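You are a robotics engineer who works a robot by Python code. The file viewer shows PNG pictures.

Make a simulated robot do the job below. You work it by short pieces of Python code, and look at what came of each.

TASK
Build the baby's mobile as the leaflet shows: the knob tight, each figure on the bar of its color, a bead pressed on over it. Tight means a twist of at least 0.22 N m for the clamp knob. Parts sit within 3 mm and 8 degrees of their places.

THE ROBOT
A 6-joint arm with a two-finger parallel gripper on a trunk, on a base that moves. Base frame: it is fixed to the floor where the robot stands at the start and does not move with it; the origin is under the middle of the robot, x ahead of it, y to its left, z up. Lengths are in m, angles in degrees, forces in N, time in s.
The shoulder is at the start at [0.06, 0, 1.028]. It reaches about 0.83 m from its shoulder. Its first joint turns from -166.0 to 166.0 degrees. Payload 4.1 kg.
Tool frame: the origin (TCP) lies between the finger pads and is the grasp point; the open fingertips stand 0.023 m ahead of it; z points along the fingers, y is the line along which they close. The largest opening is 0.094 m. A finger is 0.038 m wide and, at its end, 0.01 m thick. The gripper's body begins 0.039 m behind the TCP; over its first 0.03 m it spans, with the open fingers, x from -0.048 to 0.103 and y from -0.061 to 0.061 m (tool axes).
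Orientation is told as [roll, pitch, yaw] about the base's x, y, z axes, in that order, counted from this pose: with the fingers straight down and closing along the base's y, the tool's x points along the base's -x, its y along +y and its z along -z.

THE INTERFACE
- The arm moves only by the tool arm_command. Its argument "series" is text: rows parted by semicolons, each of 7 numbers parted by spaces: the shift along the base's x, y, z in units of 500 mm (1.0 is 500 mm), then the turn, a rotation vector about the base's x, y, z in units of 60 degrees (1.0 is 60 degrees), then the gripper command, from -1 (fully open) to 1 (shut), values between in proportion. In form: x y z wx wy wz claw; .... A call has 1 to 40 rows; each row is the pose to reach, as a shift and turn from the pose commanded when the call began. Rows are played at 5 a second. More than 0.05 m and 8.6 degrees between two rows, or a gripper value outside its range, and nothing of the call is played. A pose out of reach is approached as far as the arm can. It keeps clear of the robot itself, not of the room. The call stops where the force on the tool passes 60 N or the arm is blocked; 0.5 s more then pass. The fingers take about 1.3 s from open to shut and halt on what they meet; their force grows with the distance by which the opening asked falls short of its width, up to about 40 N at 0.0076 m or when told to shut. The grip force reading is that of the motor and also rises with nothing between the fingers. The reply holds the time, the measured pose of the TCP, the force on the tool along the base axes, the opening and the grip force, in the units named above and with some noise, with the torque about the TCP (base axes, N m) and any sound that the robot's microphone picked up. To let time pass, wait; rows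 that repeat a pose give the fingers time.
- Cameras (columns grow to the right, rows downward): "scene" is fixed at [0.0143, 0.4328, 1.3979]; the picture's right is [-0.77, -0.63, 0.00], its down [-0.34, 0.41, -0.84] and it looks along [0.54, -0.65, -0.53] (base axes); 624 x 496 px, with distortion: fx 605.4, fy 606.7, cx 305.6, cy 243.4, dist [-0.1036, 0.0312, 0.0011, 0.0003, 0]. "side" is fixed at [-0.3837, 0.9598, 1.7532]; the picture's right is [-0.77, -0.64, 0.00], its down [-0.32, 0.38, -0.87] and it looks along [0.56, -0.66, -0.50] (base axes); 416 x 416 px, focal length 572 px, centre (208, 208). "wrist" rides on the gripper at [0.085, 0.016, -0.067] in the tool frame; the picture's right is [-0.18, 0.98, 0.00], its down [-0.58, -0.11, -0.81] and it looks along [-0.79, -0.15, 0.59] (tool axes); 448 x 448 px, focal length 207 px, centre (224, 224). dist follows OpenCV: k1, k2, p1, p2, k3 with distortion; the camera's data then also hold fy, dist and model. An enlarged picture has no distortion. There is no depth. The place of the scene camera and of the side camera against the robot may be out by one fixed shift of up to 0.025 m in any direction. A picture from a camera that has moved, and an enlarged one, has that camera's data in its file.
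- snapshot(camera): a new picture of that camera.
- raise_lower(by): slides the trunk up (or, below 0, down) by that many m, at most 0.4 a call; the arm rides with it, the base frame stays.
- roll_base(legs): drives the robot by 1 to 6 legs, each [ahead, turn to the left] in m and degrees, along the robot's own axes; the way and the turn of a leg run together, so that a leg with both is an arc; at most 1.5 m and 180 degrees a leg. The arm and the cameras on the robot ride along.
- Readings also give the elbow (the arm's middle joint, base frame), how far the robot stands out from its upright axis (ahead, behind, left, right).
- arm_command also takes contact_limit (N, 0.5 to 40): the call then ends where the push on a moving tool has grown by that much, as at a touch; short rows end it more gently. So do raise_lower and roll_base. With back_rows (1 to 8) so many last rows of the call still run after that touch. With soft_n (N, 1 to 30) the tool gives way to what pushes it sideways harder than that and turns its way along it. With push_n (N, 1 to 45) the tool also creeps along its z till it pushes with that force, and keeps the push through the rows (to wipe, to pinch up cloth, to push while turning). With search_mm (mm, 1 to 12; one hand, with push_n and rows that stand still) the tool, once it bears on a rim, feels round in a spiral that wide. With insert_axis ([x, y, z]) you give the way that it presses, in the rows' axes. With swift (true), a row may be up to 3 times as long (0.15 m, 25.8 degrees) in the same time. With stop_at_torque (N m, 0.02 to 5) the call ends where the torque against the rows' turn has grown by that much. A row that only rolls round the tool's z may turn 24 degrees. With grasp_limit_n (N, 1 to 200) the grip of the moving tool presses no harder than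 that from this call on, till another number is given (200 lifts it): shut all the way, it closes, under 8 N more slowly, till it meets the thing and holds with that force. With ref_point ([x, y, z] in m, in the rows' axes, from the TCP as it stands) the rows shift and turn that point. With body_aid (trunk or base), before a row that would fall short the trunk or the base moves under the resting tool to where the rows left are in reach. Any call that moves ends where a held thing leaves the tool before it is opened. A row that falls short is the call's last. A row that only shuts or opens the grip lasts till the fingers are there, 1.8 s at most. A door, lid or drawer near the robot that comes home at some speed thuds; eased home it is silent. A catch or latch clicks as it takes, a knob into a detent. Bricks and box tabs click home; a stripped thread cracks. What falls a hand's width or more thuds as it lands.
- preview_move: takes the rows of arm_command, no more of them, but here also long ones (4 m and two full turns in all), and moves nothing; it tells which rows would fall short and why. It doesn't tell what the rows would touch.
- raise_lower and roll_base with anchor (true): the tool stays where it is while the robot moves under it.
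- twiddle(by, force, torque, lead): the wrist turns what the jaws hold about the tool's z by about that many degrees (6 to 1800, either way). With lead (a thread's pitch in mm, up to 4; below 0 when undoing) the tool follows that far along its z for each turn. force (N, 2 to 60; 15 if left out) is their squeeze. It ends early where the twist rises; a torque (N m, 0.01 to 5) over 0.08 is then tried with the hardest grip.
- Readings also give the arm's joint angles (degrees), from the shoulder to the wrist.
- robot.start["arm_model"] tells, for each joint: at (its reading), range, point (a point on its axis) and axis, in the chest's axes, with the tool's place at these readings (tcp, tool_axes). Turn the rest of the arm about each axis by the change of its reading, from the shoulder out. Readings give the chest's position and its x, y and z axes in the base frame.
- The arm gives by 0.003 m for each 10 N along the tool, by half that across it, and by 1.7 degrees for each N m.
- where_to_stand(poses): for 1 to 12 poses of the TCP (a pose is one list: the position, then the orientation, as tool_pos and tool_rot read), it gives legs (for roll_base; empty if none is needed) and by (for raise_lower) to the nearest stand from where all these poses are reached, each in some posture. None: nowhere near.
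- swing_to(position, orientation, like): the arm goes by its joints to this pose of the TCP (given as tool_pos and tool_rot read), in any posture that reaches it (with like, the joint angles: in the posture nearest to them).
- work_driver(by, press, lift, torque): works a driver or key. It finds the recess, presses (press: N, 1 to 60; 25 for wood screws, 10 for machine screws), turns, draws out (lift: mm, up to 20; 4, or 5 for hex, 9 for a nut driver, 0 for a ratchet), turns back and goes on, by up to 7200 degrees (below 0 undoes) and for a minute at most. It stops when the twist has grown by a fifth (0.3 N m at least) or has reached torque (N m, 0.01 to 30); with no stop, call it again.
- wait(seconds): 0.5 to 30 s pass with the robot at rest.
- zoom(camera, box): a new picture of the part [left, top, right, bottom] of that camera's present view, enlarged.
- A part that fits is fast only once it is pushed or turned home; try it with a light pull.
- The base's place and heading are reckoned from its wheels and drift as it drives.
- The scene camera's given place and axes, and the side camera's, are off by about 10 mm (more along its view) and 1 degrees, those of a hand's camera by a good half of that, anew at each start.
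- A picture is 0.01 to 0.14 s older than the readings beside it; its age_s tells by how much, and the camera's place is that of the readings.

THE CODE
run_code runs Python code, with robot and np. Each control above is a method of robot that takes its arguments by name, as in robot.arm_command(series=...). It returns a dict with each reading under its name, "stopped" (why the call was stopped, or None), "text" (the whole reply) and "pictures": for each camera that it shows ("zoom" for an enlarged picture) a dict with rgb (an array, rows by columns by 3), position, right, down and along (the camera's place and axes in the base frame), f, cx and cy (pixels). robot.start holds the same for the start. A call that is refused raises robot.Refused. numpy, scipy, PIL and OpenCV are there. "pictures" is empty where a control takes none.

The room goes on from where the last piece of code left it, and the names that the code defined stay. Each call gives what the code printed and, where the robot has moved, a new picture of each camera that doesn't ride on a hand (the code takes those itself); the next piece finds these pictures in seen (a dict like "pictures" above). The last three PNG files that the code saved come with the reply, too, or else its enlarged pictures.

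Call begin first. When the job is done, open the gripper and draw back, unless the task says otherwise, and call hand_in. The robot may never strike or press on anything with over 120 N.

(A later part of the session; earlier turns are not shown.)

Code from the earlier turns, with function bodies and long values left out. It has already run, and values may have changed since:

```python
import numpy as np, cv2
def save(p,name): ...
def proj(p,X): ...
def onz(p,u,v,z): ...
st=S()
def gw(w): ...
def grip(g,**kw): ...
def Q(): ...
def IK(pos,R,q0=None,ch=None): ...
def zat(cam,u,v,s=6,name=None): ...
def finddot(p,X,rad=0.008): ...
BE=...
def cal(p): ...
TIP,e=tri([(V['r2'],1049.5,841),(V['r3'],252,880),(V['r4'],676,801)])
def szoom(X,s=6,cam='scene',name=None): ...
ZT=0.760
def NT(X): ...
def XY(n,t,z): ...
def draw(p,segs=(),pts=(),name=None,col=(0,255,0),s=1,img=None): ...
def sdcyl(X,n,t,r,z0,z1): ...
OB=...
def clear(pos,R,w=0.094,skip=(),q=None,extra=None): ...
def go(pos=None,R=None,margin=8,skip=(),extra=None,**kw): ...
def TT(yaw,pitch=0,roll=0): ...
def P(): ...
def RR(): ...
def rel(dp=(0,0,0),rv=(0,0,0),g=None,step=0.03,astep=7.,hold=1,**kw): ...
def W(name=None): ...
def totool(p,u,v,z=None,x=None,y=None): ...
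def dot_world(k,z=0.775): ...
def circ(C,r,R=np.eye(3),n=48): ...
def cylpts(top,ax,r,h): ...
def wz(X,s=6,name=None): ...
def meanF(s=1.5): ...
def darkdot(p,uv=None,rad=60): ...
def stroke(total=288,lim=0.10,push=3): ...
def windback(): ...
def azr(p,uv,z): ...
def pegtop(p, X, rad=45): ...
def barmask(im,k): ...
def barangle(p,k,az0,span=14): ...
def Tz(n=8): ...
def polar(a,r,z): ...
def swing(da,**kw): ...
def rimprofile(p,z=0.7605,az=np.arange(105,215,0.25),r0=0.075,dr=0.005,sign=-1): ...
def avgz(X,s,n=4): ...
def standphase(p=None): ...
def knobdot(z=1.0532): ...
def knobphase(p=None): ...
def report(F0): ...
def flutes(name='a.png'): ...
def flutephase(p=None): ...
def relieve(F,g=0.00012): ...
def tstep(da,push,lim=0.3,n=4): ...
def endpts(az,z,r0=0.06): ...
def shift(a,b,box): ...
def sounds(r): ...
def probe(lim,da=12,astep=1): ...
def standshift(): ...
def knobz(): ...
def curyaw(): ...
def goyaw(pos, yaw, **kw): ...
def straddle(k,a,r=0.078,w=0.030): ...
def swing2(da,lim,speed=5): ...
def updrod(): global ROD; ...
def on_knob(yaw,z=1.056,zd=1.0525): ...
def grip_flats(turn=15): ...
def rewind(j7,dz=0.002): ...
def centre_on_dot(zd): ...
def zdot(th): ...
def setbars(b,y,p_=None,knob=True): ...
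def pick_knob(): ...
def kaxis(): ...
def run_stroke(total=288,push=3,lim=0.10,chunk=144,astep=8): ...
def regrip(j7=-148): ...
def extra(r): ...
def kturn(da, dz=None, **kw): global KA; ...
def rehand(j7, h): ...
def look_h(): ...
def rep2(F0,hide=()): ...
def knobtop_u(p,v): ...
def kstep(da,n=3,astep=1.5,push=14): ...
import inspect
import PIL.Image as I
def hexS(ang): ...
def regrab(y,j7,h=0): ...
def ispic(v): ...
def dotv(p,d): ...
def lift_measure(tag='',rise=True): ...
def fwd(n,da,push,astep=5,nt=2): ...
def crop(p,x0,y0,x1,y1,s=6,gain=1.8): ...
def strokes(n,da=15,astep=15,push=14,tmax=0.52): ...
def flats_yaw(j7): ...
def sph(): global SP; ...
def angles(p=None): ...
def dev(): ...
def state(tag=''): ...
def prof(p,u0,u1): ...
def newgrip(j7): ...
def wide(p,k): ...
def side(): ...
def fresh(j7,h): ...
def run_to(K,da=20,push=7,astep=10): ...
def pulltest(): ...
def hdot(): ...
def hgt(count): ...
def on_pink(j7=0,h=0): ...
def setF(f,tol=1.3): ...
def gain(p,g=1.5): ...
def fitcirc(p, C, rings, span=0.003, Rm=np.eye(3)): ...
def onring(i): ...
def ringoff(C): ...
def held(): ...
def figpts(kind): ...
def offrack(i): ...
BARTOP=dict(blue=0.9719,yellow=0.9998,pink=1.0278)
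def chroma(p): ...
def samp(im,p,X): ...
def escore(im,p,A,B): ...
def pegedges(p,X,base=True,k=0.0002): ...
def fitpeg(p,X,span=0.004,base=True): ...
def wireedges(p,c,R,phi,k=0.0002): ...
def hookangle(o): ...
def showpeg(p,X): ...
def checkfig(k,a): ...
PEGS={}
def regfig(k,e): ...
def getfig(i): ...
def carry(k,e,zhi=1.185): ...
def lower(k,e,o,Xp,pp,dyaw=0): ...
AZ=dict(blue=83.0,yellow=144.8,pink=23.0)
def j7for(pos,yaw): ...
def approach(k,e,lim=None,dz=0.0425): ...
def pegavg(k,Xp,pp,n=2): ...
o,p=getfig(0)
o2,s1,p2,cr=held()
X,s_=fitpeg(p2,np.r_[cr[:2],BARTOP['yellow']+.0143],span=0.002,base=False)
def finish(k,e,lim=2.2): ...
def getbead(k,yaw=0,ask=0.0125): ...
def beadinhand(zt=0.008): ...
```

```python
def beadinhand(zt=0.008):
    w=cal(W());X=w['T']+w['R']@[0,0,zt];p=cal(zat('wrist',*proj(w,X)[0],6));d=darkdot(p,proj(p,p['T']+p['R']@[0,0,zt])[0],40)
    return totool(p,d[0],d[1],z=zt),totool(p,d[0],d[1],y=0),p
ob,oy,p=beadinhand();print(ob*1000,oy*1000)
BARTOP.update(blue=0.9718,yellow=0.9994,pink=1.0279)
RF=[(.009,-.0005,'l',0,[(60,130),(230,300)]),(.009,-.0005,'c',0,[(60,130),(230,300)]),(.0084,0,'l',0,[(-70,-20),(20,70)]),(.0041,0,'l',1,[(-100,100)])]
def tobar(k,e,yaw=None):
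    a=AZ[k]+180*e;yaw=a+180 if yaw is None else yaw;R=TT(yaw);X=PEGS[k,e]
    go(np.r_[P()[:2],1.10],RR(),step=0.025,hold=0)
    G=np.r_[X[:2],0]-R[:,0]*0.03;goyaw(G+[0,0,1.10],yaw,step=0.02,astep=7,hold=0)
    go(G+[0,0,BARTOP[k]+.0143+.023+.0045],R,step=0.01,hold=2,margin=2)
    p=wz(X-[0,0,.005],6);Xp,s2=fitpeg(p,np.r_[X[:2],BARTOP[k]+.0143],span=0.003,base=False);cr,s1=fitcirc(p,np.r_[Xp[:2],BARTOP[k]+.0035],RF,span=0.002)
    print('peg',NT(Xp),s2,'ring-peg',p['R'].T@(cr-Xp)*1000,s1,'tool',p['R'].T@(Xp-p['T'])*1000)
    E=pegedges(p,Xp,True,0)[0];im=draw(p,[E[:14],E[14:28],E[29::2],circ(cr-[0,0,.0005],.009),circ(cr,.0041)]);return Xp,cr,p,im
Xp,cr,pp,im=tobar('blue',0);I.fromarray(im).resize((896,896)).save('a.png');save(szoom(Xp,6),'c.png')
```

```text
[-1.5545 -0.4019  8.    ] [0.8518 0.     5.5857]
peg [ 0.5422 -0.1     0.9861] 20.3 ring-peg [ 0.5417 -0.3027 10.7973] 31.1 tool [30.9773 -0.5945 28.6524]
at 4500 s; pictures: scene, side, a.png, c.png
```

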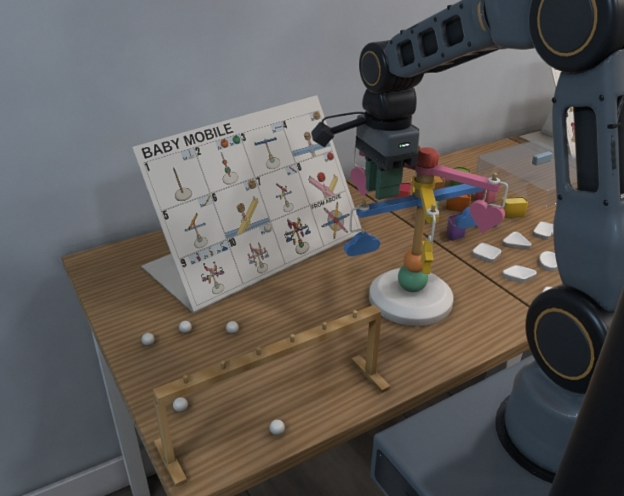

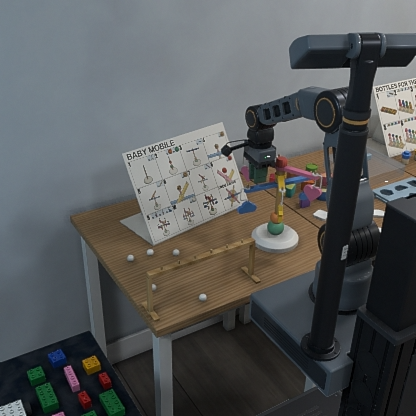

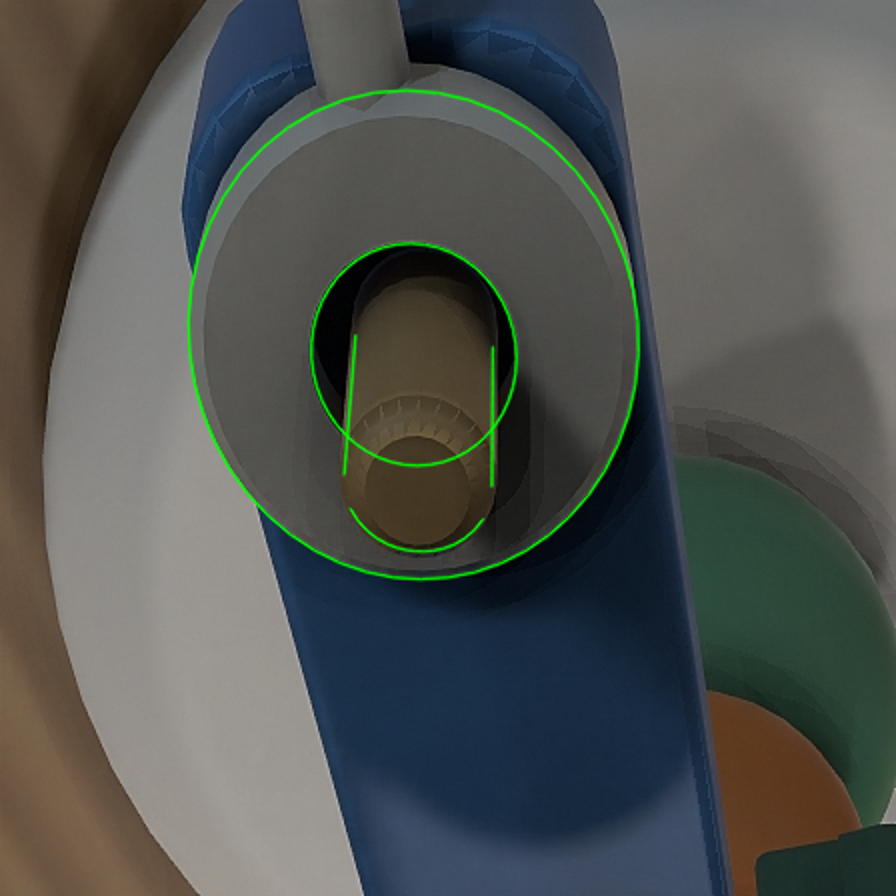

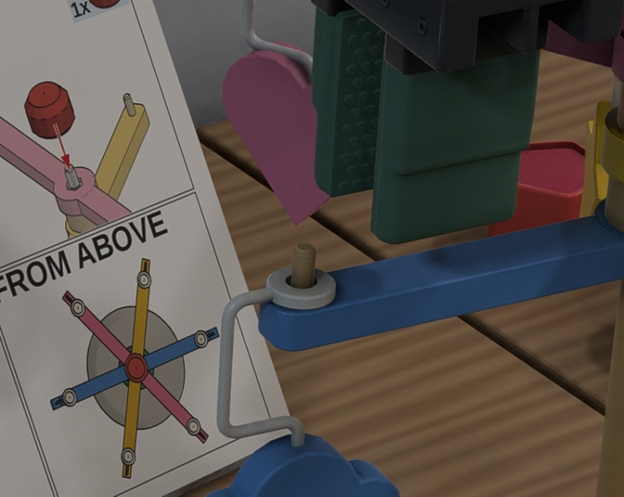

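```python
RF2=[(.009,-.0005,'l',0,[(-110,-60),(60,110)]),(.009,-.0005,'c',0,[(-110,-60),(60,110)]),(.0084,0,'l',0,[(-80,-20),(20,80)]),(.0041,0,'l',1,[(-70,70)])]
def over(k,Xp,cr,pp,ob,tol=0.0005):
    dp=Xp-(pp['T']+pp['R']@ob);rel([dp[0],dp[1],BARTOP[k]+.0143+.023+.003-pp['T'][2]],step=0.004,contact_limit=2.5,hold=2)
    for i in range(4):
        p=wz(cr+pp['R'][:,0]*0.002,6);c2,s1=fitcirc(p,cr,RF2,span=0.0025);e=c2+(Xp-cr)-(p['T']+p['R']@ob);et=p['R'].T@e
        print('error',et[:2]*1000,s1,'z',round(p['T'][2]-BARTOP[k]-.0373,4))
        if np.hypot(*e[:2])<tol or i==3: break
        rel([e[0]*.9,e[1]*.9,0],hold=2)
    return draw(p,[circ(c2-[0,0,.0005],.009),circ(c2,.0041),circ(c2,.0084)],s=2)
ob,oy,p=beadinhand(0.0068);print(ob*1000)
im=over('blue',Xp,cr,pp,ob);I.fromarray(im).save('a.png');save(szoom(Xp,6),'c.png')
```

```text
[-0.3484 -0.1616  6.8   ]
error [-0.2639  0.6539] 25.3 z 0.0038
error [-0.0449 -0.1957] 24.5 z 0.0042
at 4503 s; pictures: scene, side, a.png, c.png
```

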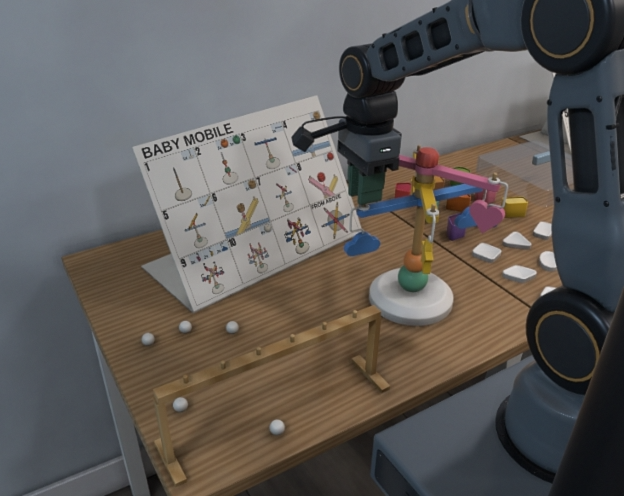

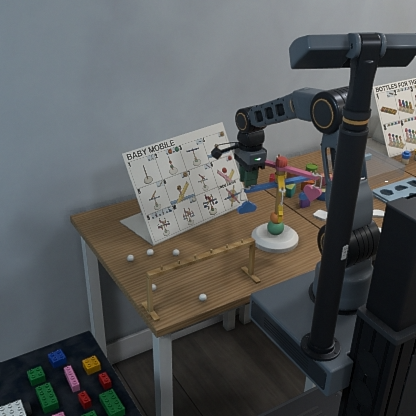

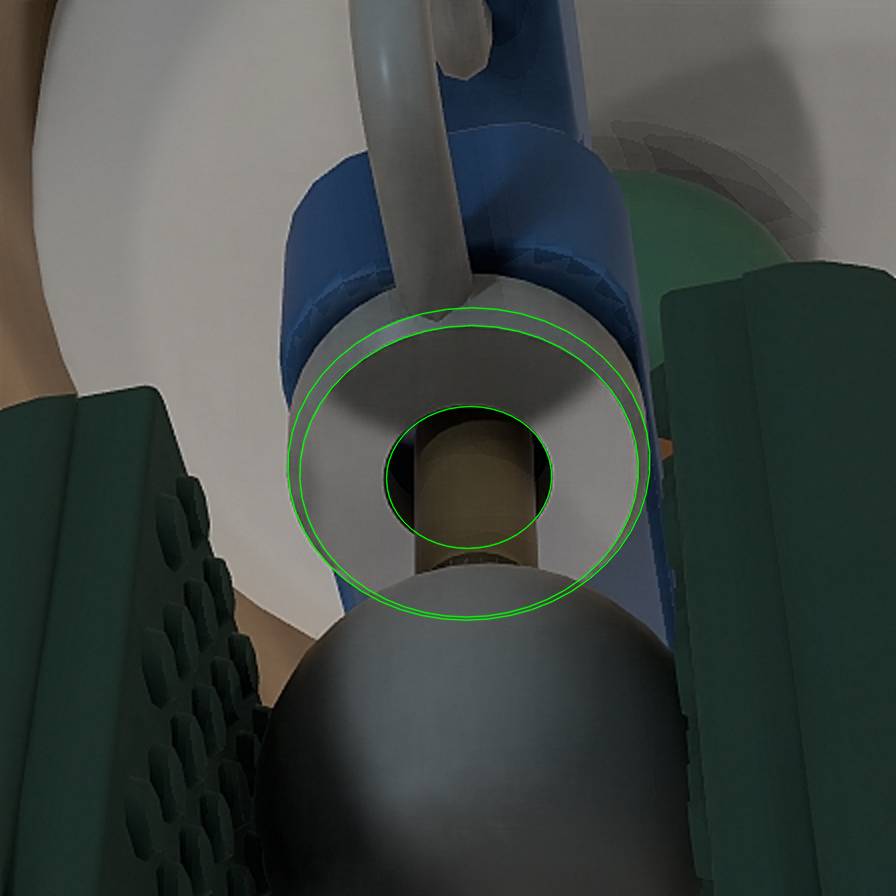

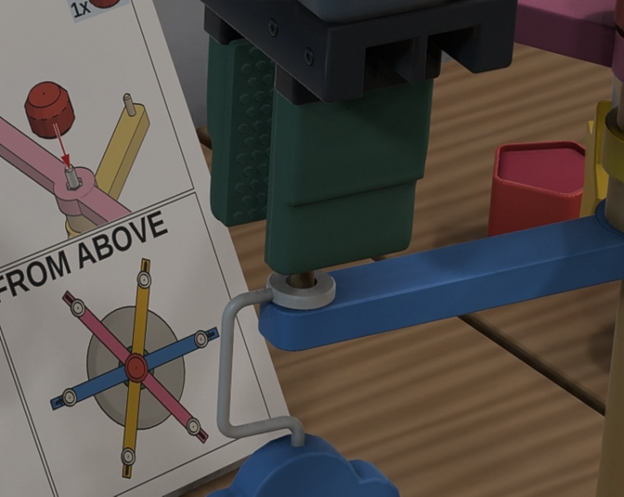

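```python
def gap(k): return round((P()[2]-.023-BARTOP[k]-.0035)*1000,1)
r=rel([0,0,-0.0145],step=0.001,contact_limit=2.5,hold=1);print(bool(r['stopped']),'gap',gap('blue'),meanF(0.5),extra(r)[1:])
def beadview(X):
    return np.hstack([gain(wz(X,5),1.4),gain(szoom(X,6),1.4)[24:472,88:536]])
I.fromarray(beadview(Xp-[0,0,.005])).save('a.png')
```

```text
True gap 9.0 [0.0456 0.1613 0.44  ] []
at 4505 s; pictures: scene, side, a.png
```

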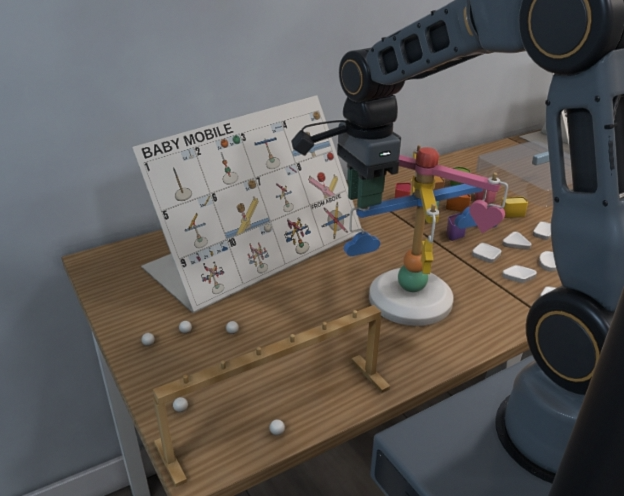

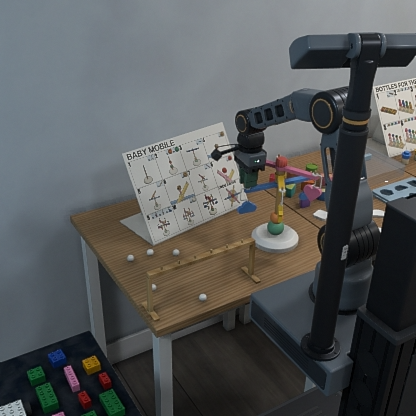

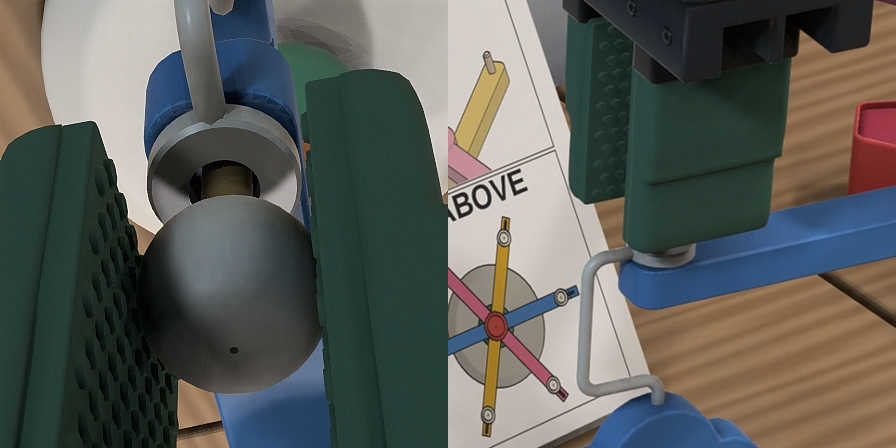

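```python
def lean():
    p=szoom(TIP,6);return (shift(LEAN0,p,(230,180,400,300))/3.6).round(2)
LEAN0=szoom(TIP,6)
for i in range(12):
    r=rel([0,0,-0.001],hold=1,contact_limit=6);F=meanF(0.5);print(i,'gap',gap('blue'),F.round(1),lean(),extra(r))
    if F[2]>9 or gap('blue')<1: break
print(beadinhand(0.0068)[0]*1000)
I.fromarray(beadview(Xp-[0,0,.005])).save('a.png')
```

```text
0 gap 7.2 [0.2 0.4 1.2] [ 0.   -0.01] []
1 gap 5.8 [1.1 2.3 0.6] [-0.03  0.01] []
2 gap 6.9 [1.6 3.5 1.2] [0.02 0.01] []
3 gap 4.7 [1.7 2.7 0.3] [-0.02 -0.  ] []
4 gap 4.2 [0.6 1.9 0.5] [0.09 0.01] []
5 gap 3.0 [ 0.4  0.5 -0.3] [0.12 0.01] []
6 gap 1.7 [-0.3  0.1  0.3] [0.13 0.02] []
7 gap -0.4 [-0.1 -0.2  0.3] [0.13 0.01] []
[-0.3798 -0.1479  6.8   ]
at 4514 s; pictures: scene, side, a.png
```

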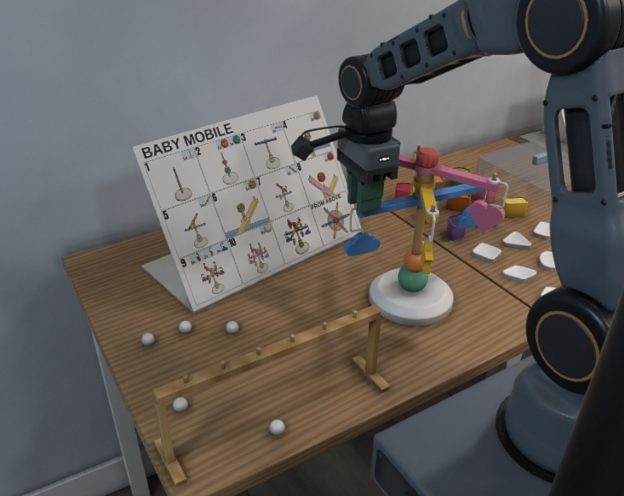

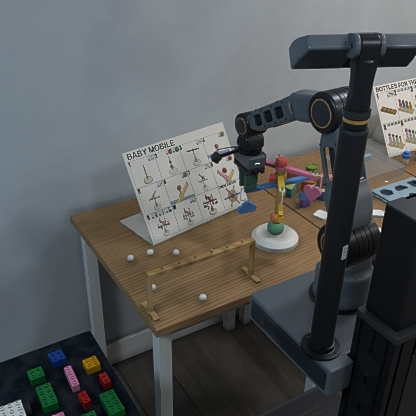

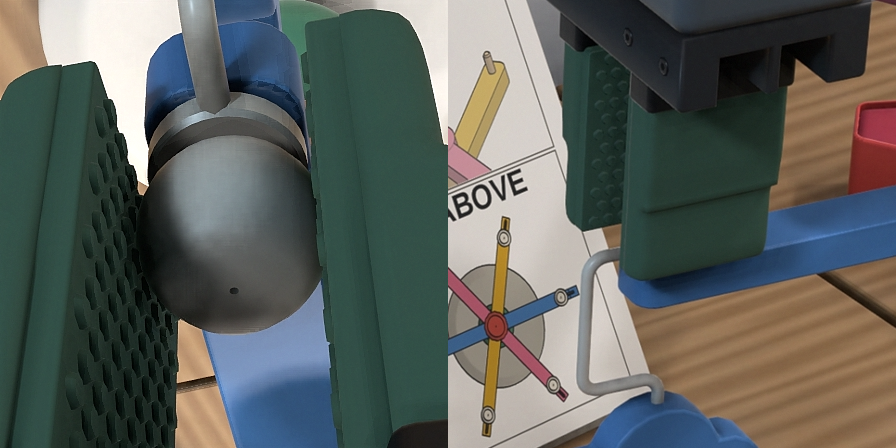

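```python
for i in range(8):
    r=rel([0,0,-0.0008],hold=1,contact_limit=6);F=meanF(0.5);print(i,'gap',gap('blue'),F.round(1),lean(),extra(r))
    if F[2]>8.5: break
print(beadinhand(0.0068)[0]*1000)
I.fromarray(beadview(Xp-[0,0,.005])).save('a.png')
```

```text
0 gap -0.4 [0.1 0.8 2.6] [ 0.13 -0.02] ['heard: snap']
1 gap -0.4 [0.5 1.  2.6] [ 0.13 -0.03] []
2 gap -0.6 [1.7 1.9 5. ] [ 0.06 -0.06] []
3 gap -0.7 [0.9 3.7 6.7] [ 0.11 -0.06] []
4 gap -0.8 [1.  2.  6.8] [ 0.09 -0.08] []
5 gap -0.9 [0.9 1.9 9.1] [ 0.04 -0.1 ] []
[-0.3637 -0.1516  6.8   ]
at 4520 s; pictures: scene, side, a.png
```

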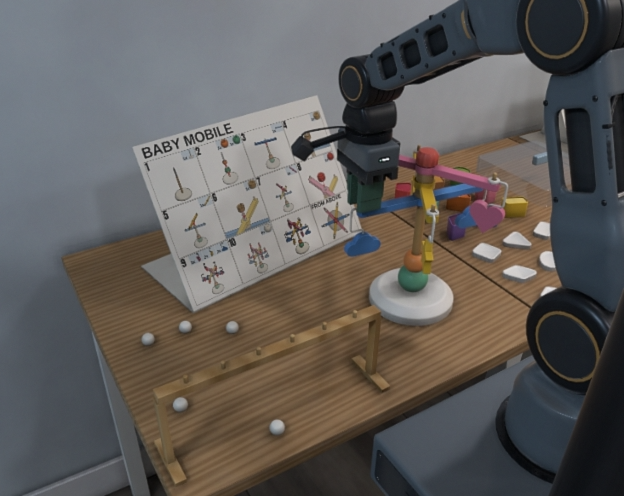

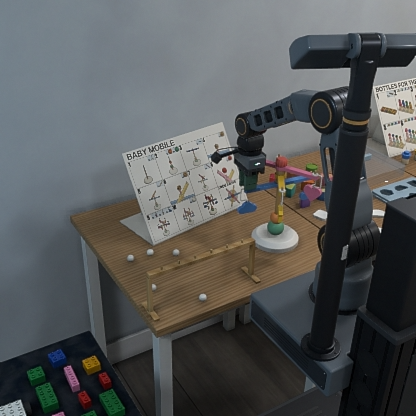

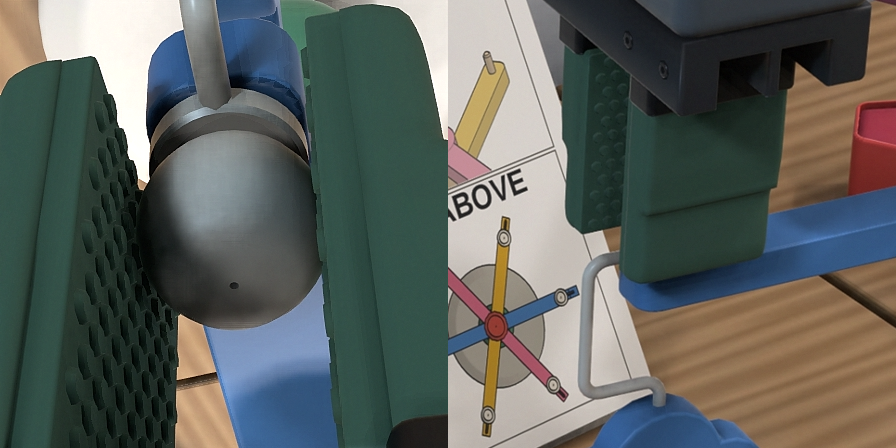

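```python
for i in range(9):
    r=rel([0,0,0.0008 if i else 0.002],hold=1);F=meanF(0.5);print(i,'gap',gap('blue'),F.round(1),extra(r))
    if F[2]<-1.2 or gap('blue')>1.2: break
for i in range(5):
    r=rel([0,0,-0.0008],hold=1);F=meanF(0.5);print(i,'gap',gap('blue'),F.round(1),extra(r))
    if F[2]>1.5: break
grip(gw(0.021));grip(gw(0.03));st.held=None;rel([0,0,0.008],step=0.002,hold=0);rel([0,0,0.022],step=0.006,hold=2)
def regbead(k,e):
    n,t=NT(PEGS[k,e])[:2];z=BARTOP[k]+.0035;OB[f'bead_{k}{e}']=lambda X:sdcyl(X,n,t,.01,z,z+.0165)
regbead('blue',0);print(lean())
I.fromarray(beadview(Xp-[0,0,.005])).save('a.png')
```

```text
0 gap 0.7 [1.7 1.3 3.4] []
1 gap 0.7 [1.2 1.8 3.7] []
2 gap 0.8 [1.  3.3 2.7] []
3 gap 1.0 [1.1 1.9 0.7] []
4 gap 1.0 [1.5 2.  1. ] []
5 gap 1.2 [ 1.   1.4 -3.7] []
0 gap 1.0 [ 1.7  2.4 -0.7] []
1 gap 0.9 [ 1.4  2.6 -1.1] []
2 gap 0.7 [1.5 2.6 1.4] []
3 gap 0.7 [1.  3.4 2. ] []
[ 0.01 -0.04]
at 4536 s; pictures: scene, side, a.png
```

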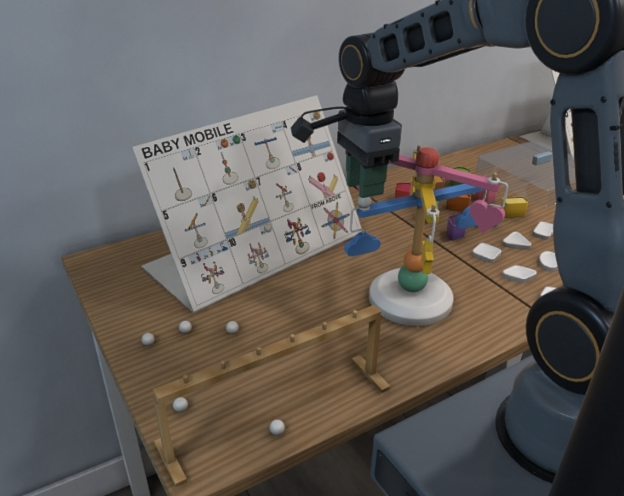

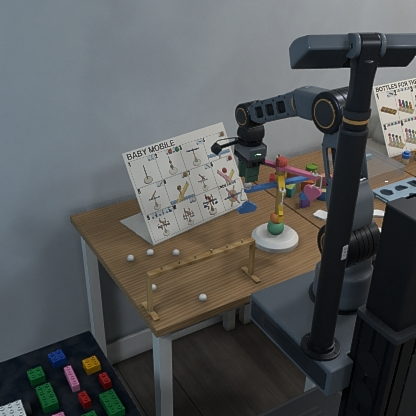

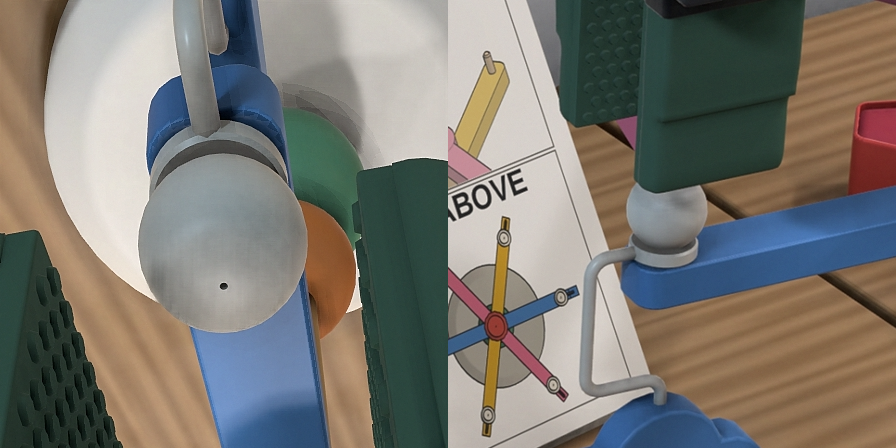

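```python
def press(k,e):
    snapped=False;log=[]
    r=rel([0,0,-0.0075],step=0.001,contact_limit=2.5,hold=1)
    for i in range(22):
        F=meanF(0.5);g=gap(k);log.append((g,F.round(1).tolist()))
        if snapped and F[2]>2.5: break
        if F[2]>(9 if g<2 else 4.5): break
        n=np.hypot(*F[:2]);lat=F[:2]/n*min(0.0004,n*0.00018) if n>1.2 else [0,0]
        r=rel([lat[0],lat[1],-0.0012 if g>2.5 else -0.0007],hold=1,contact_limit=6)
        hs=[l for l in r['text'].split('\n') if l.startswith('heard')]
        if hs: log.append(hs);snapped=snapped or 'snap' in hs[0]
    print(log);return snapped
def letgo(k,e):
    rel([0,0,0.0008],hold=0);grip(gw(0.021));grip(gw(0.03));st.held=None;rel([0,0,0.008],step=0.002,hold=0);rel([0,0,0.022],step=0.006,hold=2);regbead(k,e)
    I.fromarray(beadview(PEGS[k,e]-[0,0,.005])).save('c.png')
def dobead(b,k,e,yaw=None,pickyaw=0):
    if b: getbead(b,pickyaw)
    ob,oy,p=beadinhand(0.0068);print('in hand',ob*1000);assert abs(ob[1])<0.0007 and abs(ob[0])<0.003
    Xp,cr,pp,im=tobar(k,e,yaw);ob=beadinhand(0.0068)[0];im2=over(k,Xp,cr,pp,ob);I.fromarray(np.hstack([im,cv2.resize(im2,(448,448),interpolation=cv2.INTER_AREA)])).save('a.png')
    if press(k,e): letgo(k,e)
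    else: print('NO SNAP');I.fromarray(beadview(PEGS[k,e]-[0,0,.005])).save('c.png')
dobead('b1','blue',1)
```

```text
off [-0.3412  0.5388 16.4359]
b1 grip 0.019 31.3 [-0.1583 -0.0643  0.37  ]
in hand [ 0.7988 -0.1358  6.8   ]
peg [ 0.5163 -0.3168  0.9861] 21.5 ring-peg [ 0.6128 -0.6957 10.8015] 28.4 tool [30.6816 -0.3859 26.7424]
error [-0.8912  0.5982] 24.5 z 0.004
error [1.005  0.2418] 24.9 z 0.0028
error [-0.2087 -0.3328] 24.3 z 0.0044
[(np.float64(7.4), [-0.4, -0.6, 1.5]), (np.float64(6.6), [-0.2, -0.1, -0.3]), (np.float64(5.2), [0.2, -0.1, -0.3]), (np.float64(3.1), [-0.2, 0.1, -0.1]), (np.float64(2.0), [-0.1, -0.3, -0.0]), (np.float64(0.2), [-0.0, 0.3, -0.3]), (np.float64(0.2), [-0.0, 0.1, 0.4]), ['heard: snap'], (np.float64(-0.0), [-0.5, -1.4, 2.6])]
at 4581 s; pictures: scene, side, a.png, c.png
```

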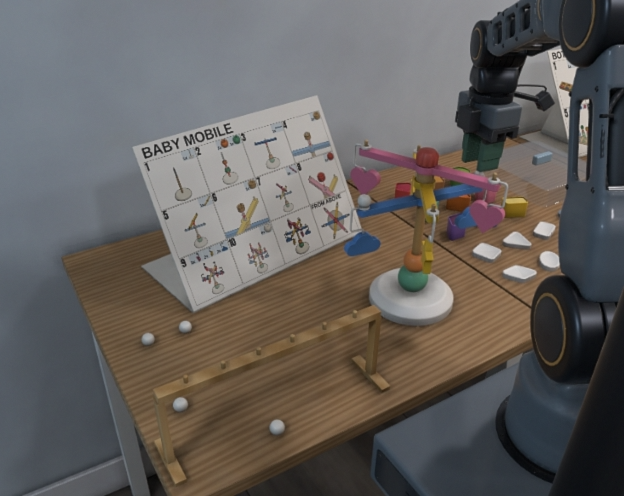

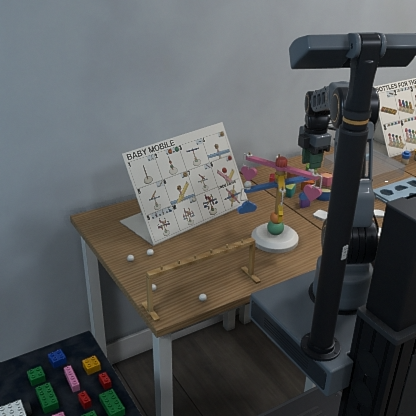

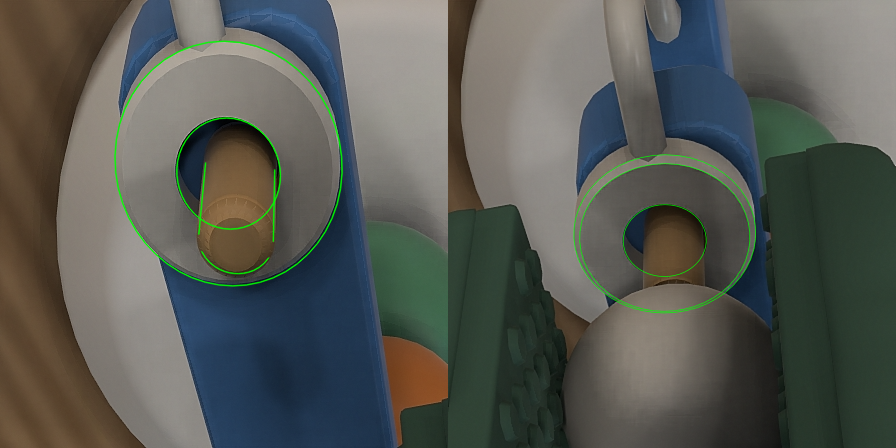

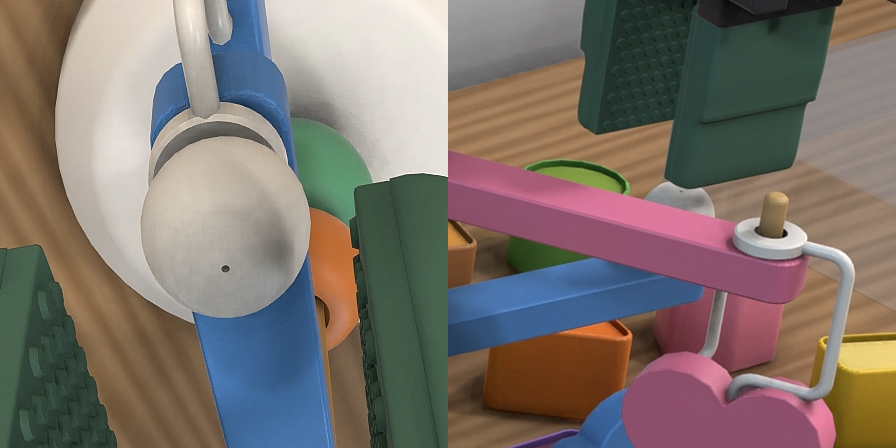

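```python
dobead('b6','yellow',1,yaw=AZ['yellow']-3)
```

```text
off [ 0.5517  1.6229 15.7922]
b6 grip 0.019 40.0 [-0.1112 -0.3232  0.36  ]
in hand [ 0.0787 -0.1623  6.8   ]
peg [ 0.6194 -0.2698  1.0137] 20.8 ring-peg [ 1.1824  0.4896 10.7959] 31.4 tool [28.6858 -0.243  28.8496]
error [ 0.6037 -0.3924] 26.7 z 0.0021
error [ 0.3568 -0.2709] 26.8 z 0.0022
[(np.float64(8.0), [0.7, -0.6, -0.6]), (np.float64(8.0), [-0.1, -0.4, -0.0]), (np.float64(6.9), [0.2, -0.6, 0.2]), (np.float64(7.0), [0.0, -0.0, -0.0]), (np.float64(4.4), [0.3, 0.3, -0.2]), (np.float64(4.3), [-0.3, -0.2, -0.1]), (np.float64(1.2), [2.1, -1.5, 0.7]), (np.float64(0.6), [0.7, -0.6, 0.3]), (np.float64(1.6), [-0.3, -0.9, -0.1]), ['heard: snap'], (np.float64(1.9), [0.7, -1.4, 2.7])]
at 4629 s; pictures: scene, side, a.png, c.png
```

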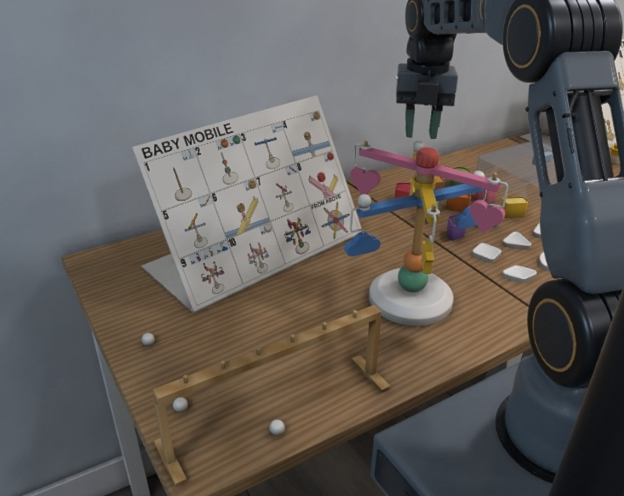

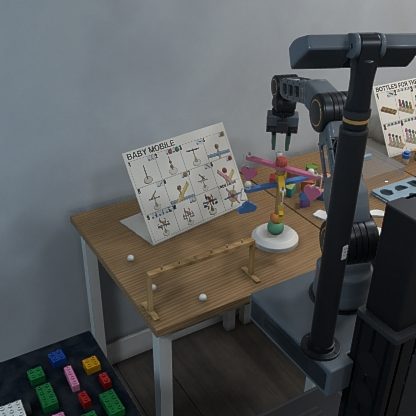

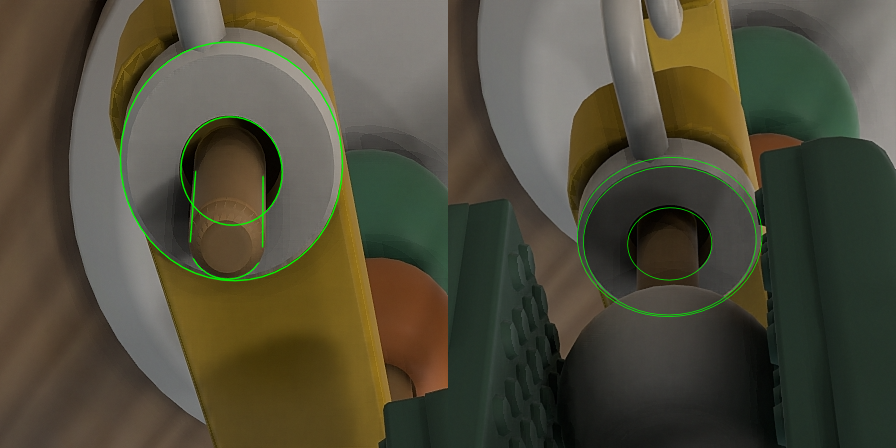

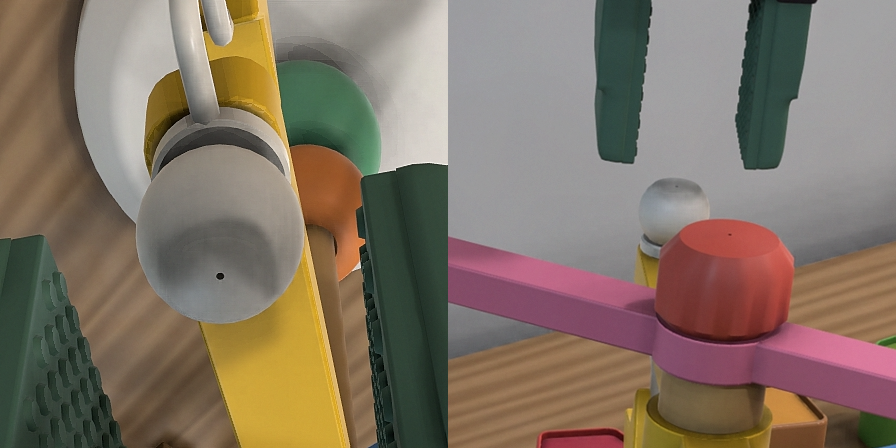

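```python
dobead('b5','yellow',0)
```

```text
Traceback (most recent call last):
  File "code304", line 17, in dobead
    if b: getbead(b,pickyaw)
          ~~~~~~~^^^^^^^^^^^
  File "code297", line 4, in getbead
    goyaw(XY(n,t,1.08 if z<1.15 else 1.1),yaw,g=gw(0.032),step=0.025,astep=8,hold=0);go(XY(n,t,0.86),TT(yaw),step=0.025,hold=0)
    ~~~~~^^^^^^^^^^^^^^^^^^^^^^^^^^^^^^^^^^^^^^^^^^^^^^^^^^^^^^^^^^^^^^^^^^^^^^^^^^^
  File "code188", line 10, in goyaw
    for i in range(1,n+1): r=go(p0+(pos-p0)*i/n,TT(y0+(y1-y0)*i/n),hold=hold if i==n else 0,**kw)
                             ~~^^^^^^^^^^^^^^^^^^^^^^^^^^^^^^^^^^^^^^^^^^^^^^^^^^^^^^^^^^^^^^^^^^
  File "code30", line 78, in go
    if c[0][0]<margin or e>1: raise RuntimeError(f'not safe: {c} ik {e} {q.round(0)}')
                              ^^^^^^^^^^^^^^^^^^^^^^^^^^^^^^^^^^^^^^^^^^^^^^^^^^^^^^^^
RuntimeError: not safe: [(107.4, 'yellow0', 'upper', 0.86), (111.5, 'pink0', 'tip-1', 0.05), (117.7, 'blue0', 'tip1', 0.05)] ik 15.0 [-34.  62.  13.  -0. 101.  34.]
at 4633 s; pictures: scene, side
```

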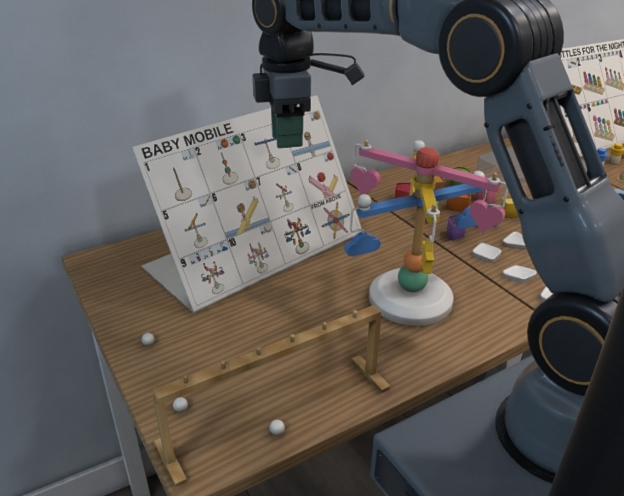

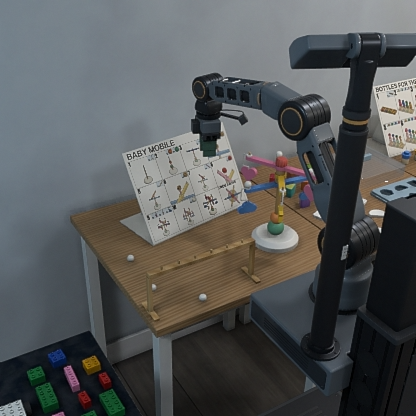

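```python
src=inspect.getsource(getbead).replace("goyaw(XY(n,t,1.08 if z<1.15 else 1.1),yaw,","goyaw(XY(min(n,0.58),min(t,0.16) if n>0.55 else t,1.08),yaw,")
exec(src)
exec(inspect.getsource(tobar).replace("go(np.r_[P()[:2],1.10],RR(),step=0.025,hold=0)","go(np.r_[P()[:2],max(P()[2],0.95)],RR(),step=0.025,hold=0);go(XY(min(NT(P())[0],0.58),min(NT(P())[1],0.16),1.11),RR(),step=0.025,hold=0)").replace("G+[0,0,1.10]","G+[0,0,1.11]"))
dobead('b5','yellow',0)
```

```text
Traceback (most recent call last):
  File "code307", line 4, in <module>
    dobead('b5','yellow',0)
    ~~~~~~^^^^^^^^^^^^^^^^^
  File "code304", line 17, in dobead
    if b: getbead(b,pickyaw)
          ~~~~~~~^^^^^^^^^^^
AssertionError
at 4640 s; pictures: scene, side, 7079_zoom.png
```

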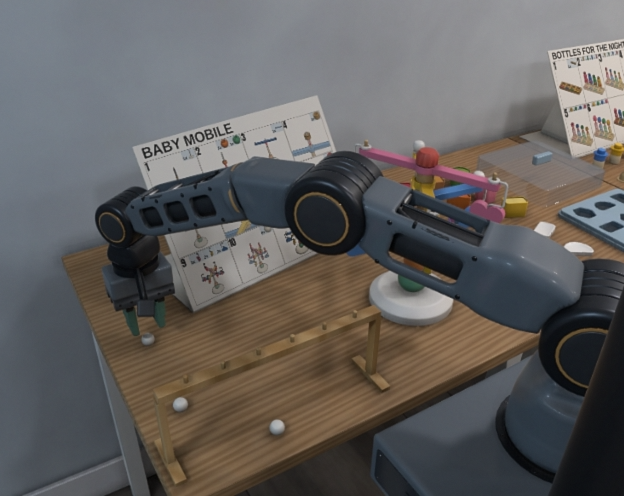

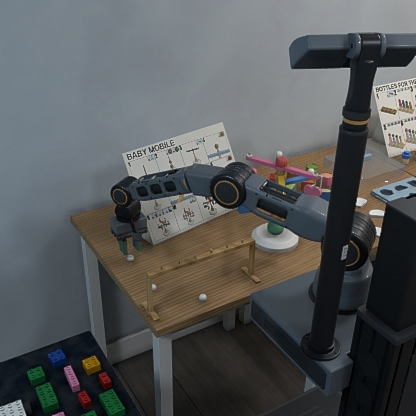

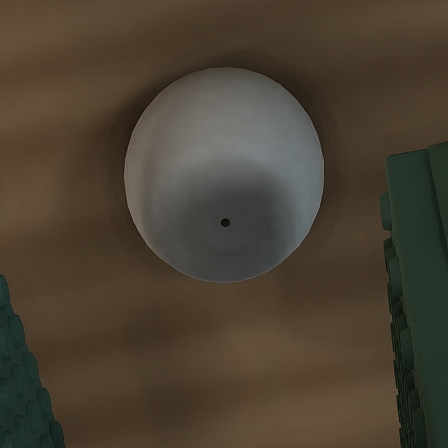

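```python
def dot_world(k,z=0.7762):
    X=np.r_[BE[k][:2],z];p=wz(X,6);d=darkdot(p,proj(p,X)[0],45);return onz(p,d[0],d[1],z),p
def grabbead(k,ask=0.0125):
    R=RR();X,p=dot_world(k);assert np.linalg.norm(X[:2]-BE[k][:2])<0.004
    BE[k]=X;dp=X-p['T'];c=clear(np.r_[X[:2],ZT+.023],R,0.032,skip=['table',k],q=Q());print(c[:2]);assert c[0][0]>2,c
    rel([dp[0],dp[1],0.791-p['T'][2]],step=0.006,hold=2)
    X,p=dot_world(k);dp=X-p['T'];print('off',p['R'].T@dp*1000)
    if np.hypot(*dp[:2])>0.0007: rel([dp[0],dp[1],0],hold=2)
    r=rel([0,0,-0.012],step=0.0015,contact_limit=2.5);assert r['stopped'] and abs(P()[2]-.783)<.0025,P()
    grip(gw(0.023));r=grip(gw(ask));print(k,'grip',r['width'],r['grip_force'],meanF(0.5));assert r['width']>.018
    OB.pop(k,None);rel([0,0,0.03],step=0.006,hold=1);st.held=cylpts(np.array([0,0,0.007]),np.array([0,0,-1.]),.01,.016)
def getbead(k,yaw=0):
    n,t=NT(BE[k])[:2];go(np.r_[P()[:2],max(P()[2],1.11)],RR(),step=0.012,hold=0,margin=2)
    goyaw(XY(min(n,0.58),min(t,0.16) if n>0.55 else t,1.10),yaw,g=gw(0.032),step=0.025,astep=8,hold=0);go(XY(n,t,0.86),TT(yaw),step=0.025,hold=0,margin=5)
    go(np.r_[BE[k][:2],ZT+.058],TT(yaw),step=0.012,hold=2,margin=4);grabbead(k)
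print(clear(np.r_[P()[:2],.783],RR(),0.032,skip=['table','b5'],q=IK(np.r_[P()[:2],.783],RR(),Q())[0])[:3])
grabbead('b5');dobead(None,'yellow',0)
```

```text
[(47.0, 'leaflet', 'rail'), (81.7, 'b4', 'cam'), (94.8, 'yellow0', 'upper')]
[(49.5, 'leaflet', 'rail'), (80.5, 'b4', 'cam')]
off [-1.0203 -0.3357 16.564 ]
b5 grip 0.0186 31.2 [0.2394 0.0265 0.06  ]
in hand [ 0.2617 -0.3338  6.8   ]
peg [ 0.4404 -0.1477  1.0137] 19.1 ring-peg [ 1.5212  0.2053 10.797 ] 26.6 tool [28.3873 -0.5964 30.7466]
error [-0.4038  0.4156] 24.1 z 0.0027
error [-0.4796  0.4062] 24.2 z 0.0027
error [ 0.64   -0.6236] 25.5 z 0.0026
error [1.1072 0.4642] 24.3 z 0.0015
[(np.float64(10.2), [-0.3, 1.0, 0.7]), (np.float64(7.8), [-0.3, 0.3, 1.3]), (np.float64(5.6), [0.1, 0.1, 0.0]), (np.float64(6.1), [0.1, -0.3, -0.1]), (np.float64(3.5), [-1.2, 1.8, 0.6]), (np.float64(2.4), [-0.0, 0.1, 0.5]), (np.float64(0.8), [0.3, -0.2, -0.3]), (np.float64(0.8), [-1.1, 1.6, 0.0]), ['heard: snap'], (np.float64(0.7), [-0.8, 0.8, 1.1]), (np.float64(0.5), [-0.3, -0.2, 2.6])]
at 4680 s; pictures: scene, side, a.png, c.png
```

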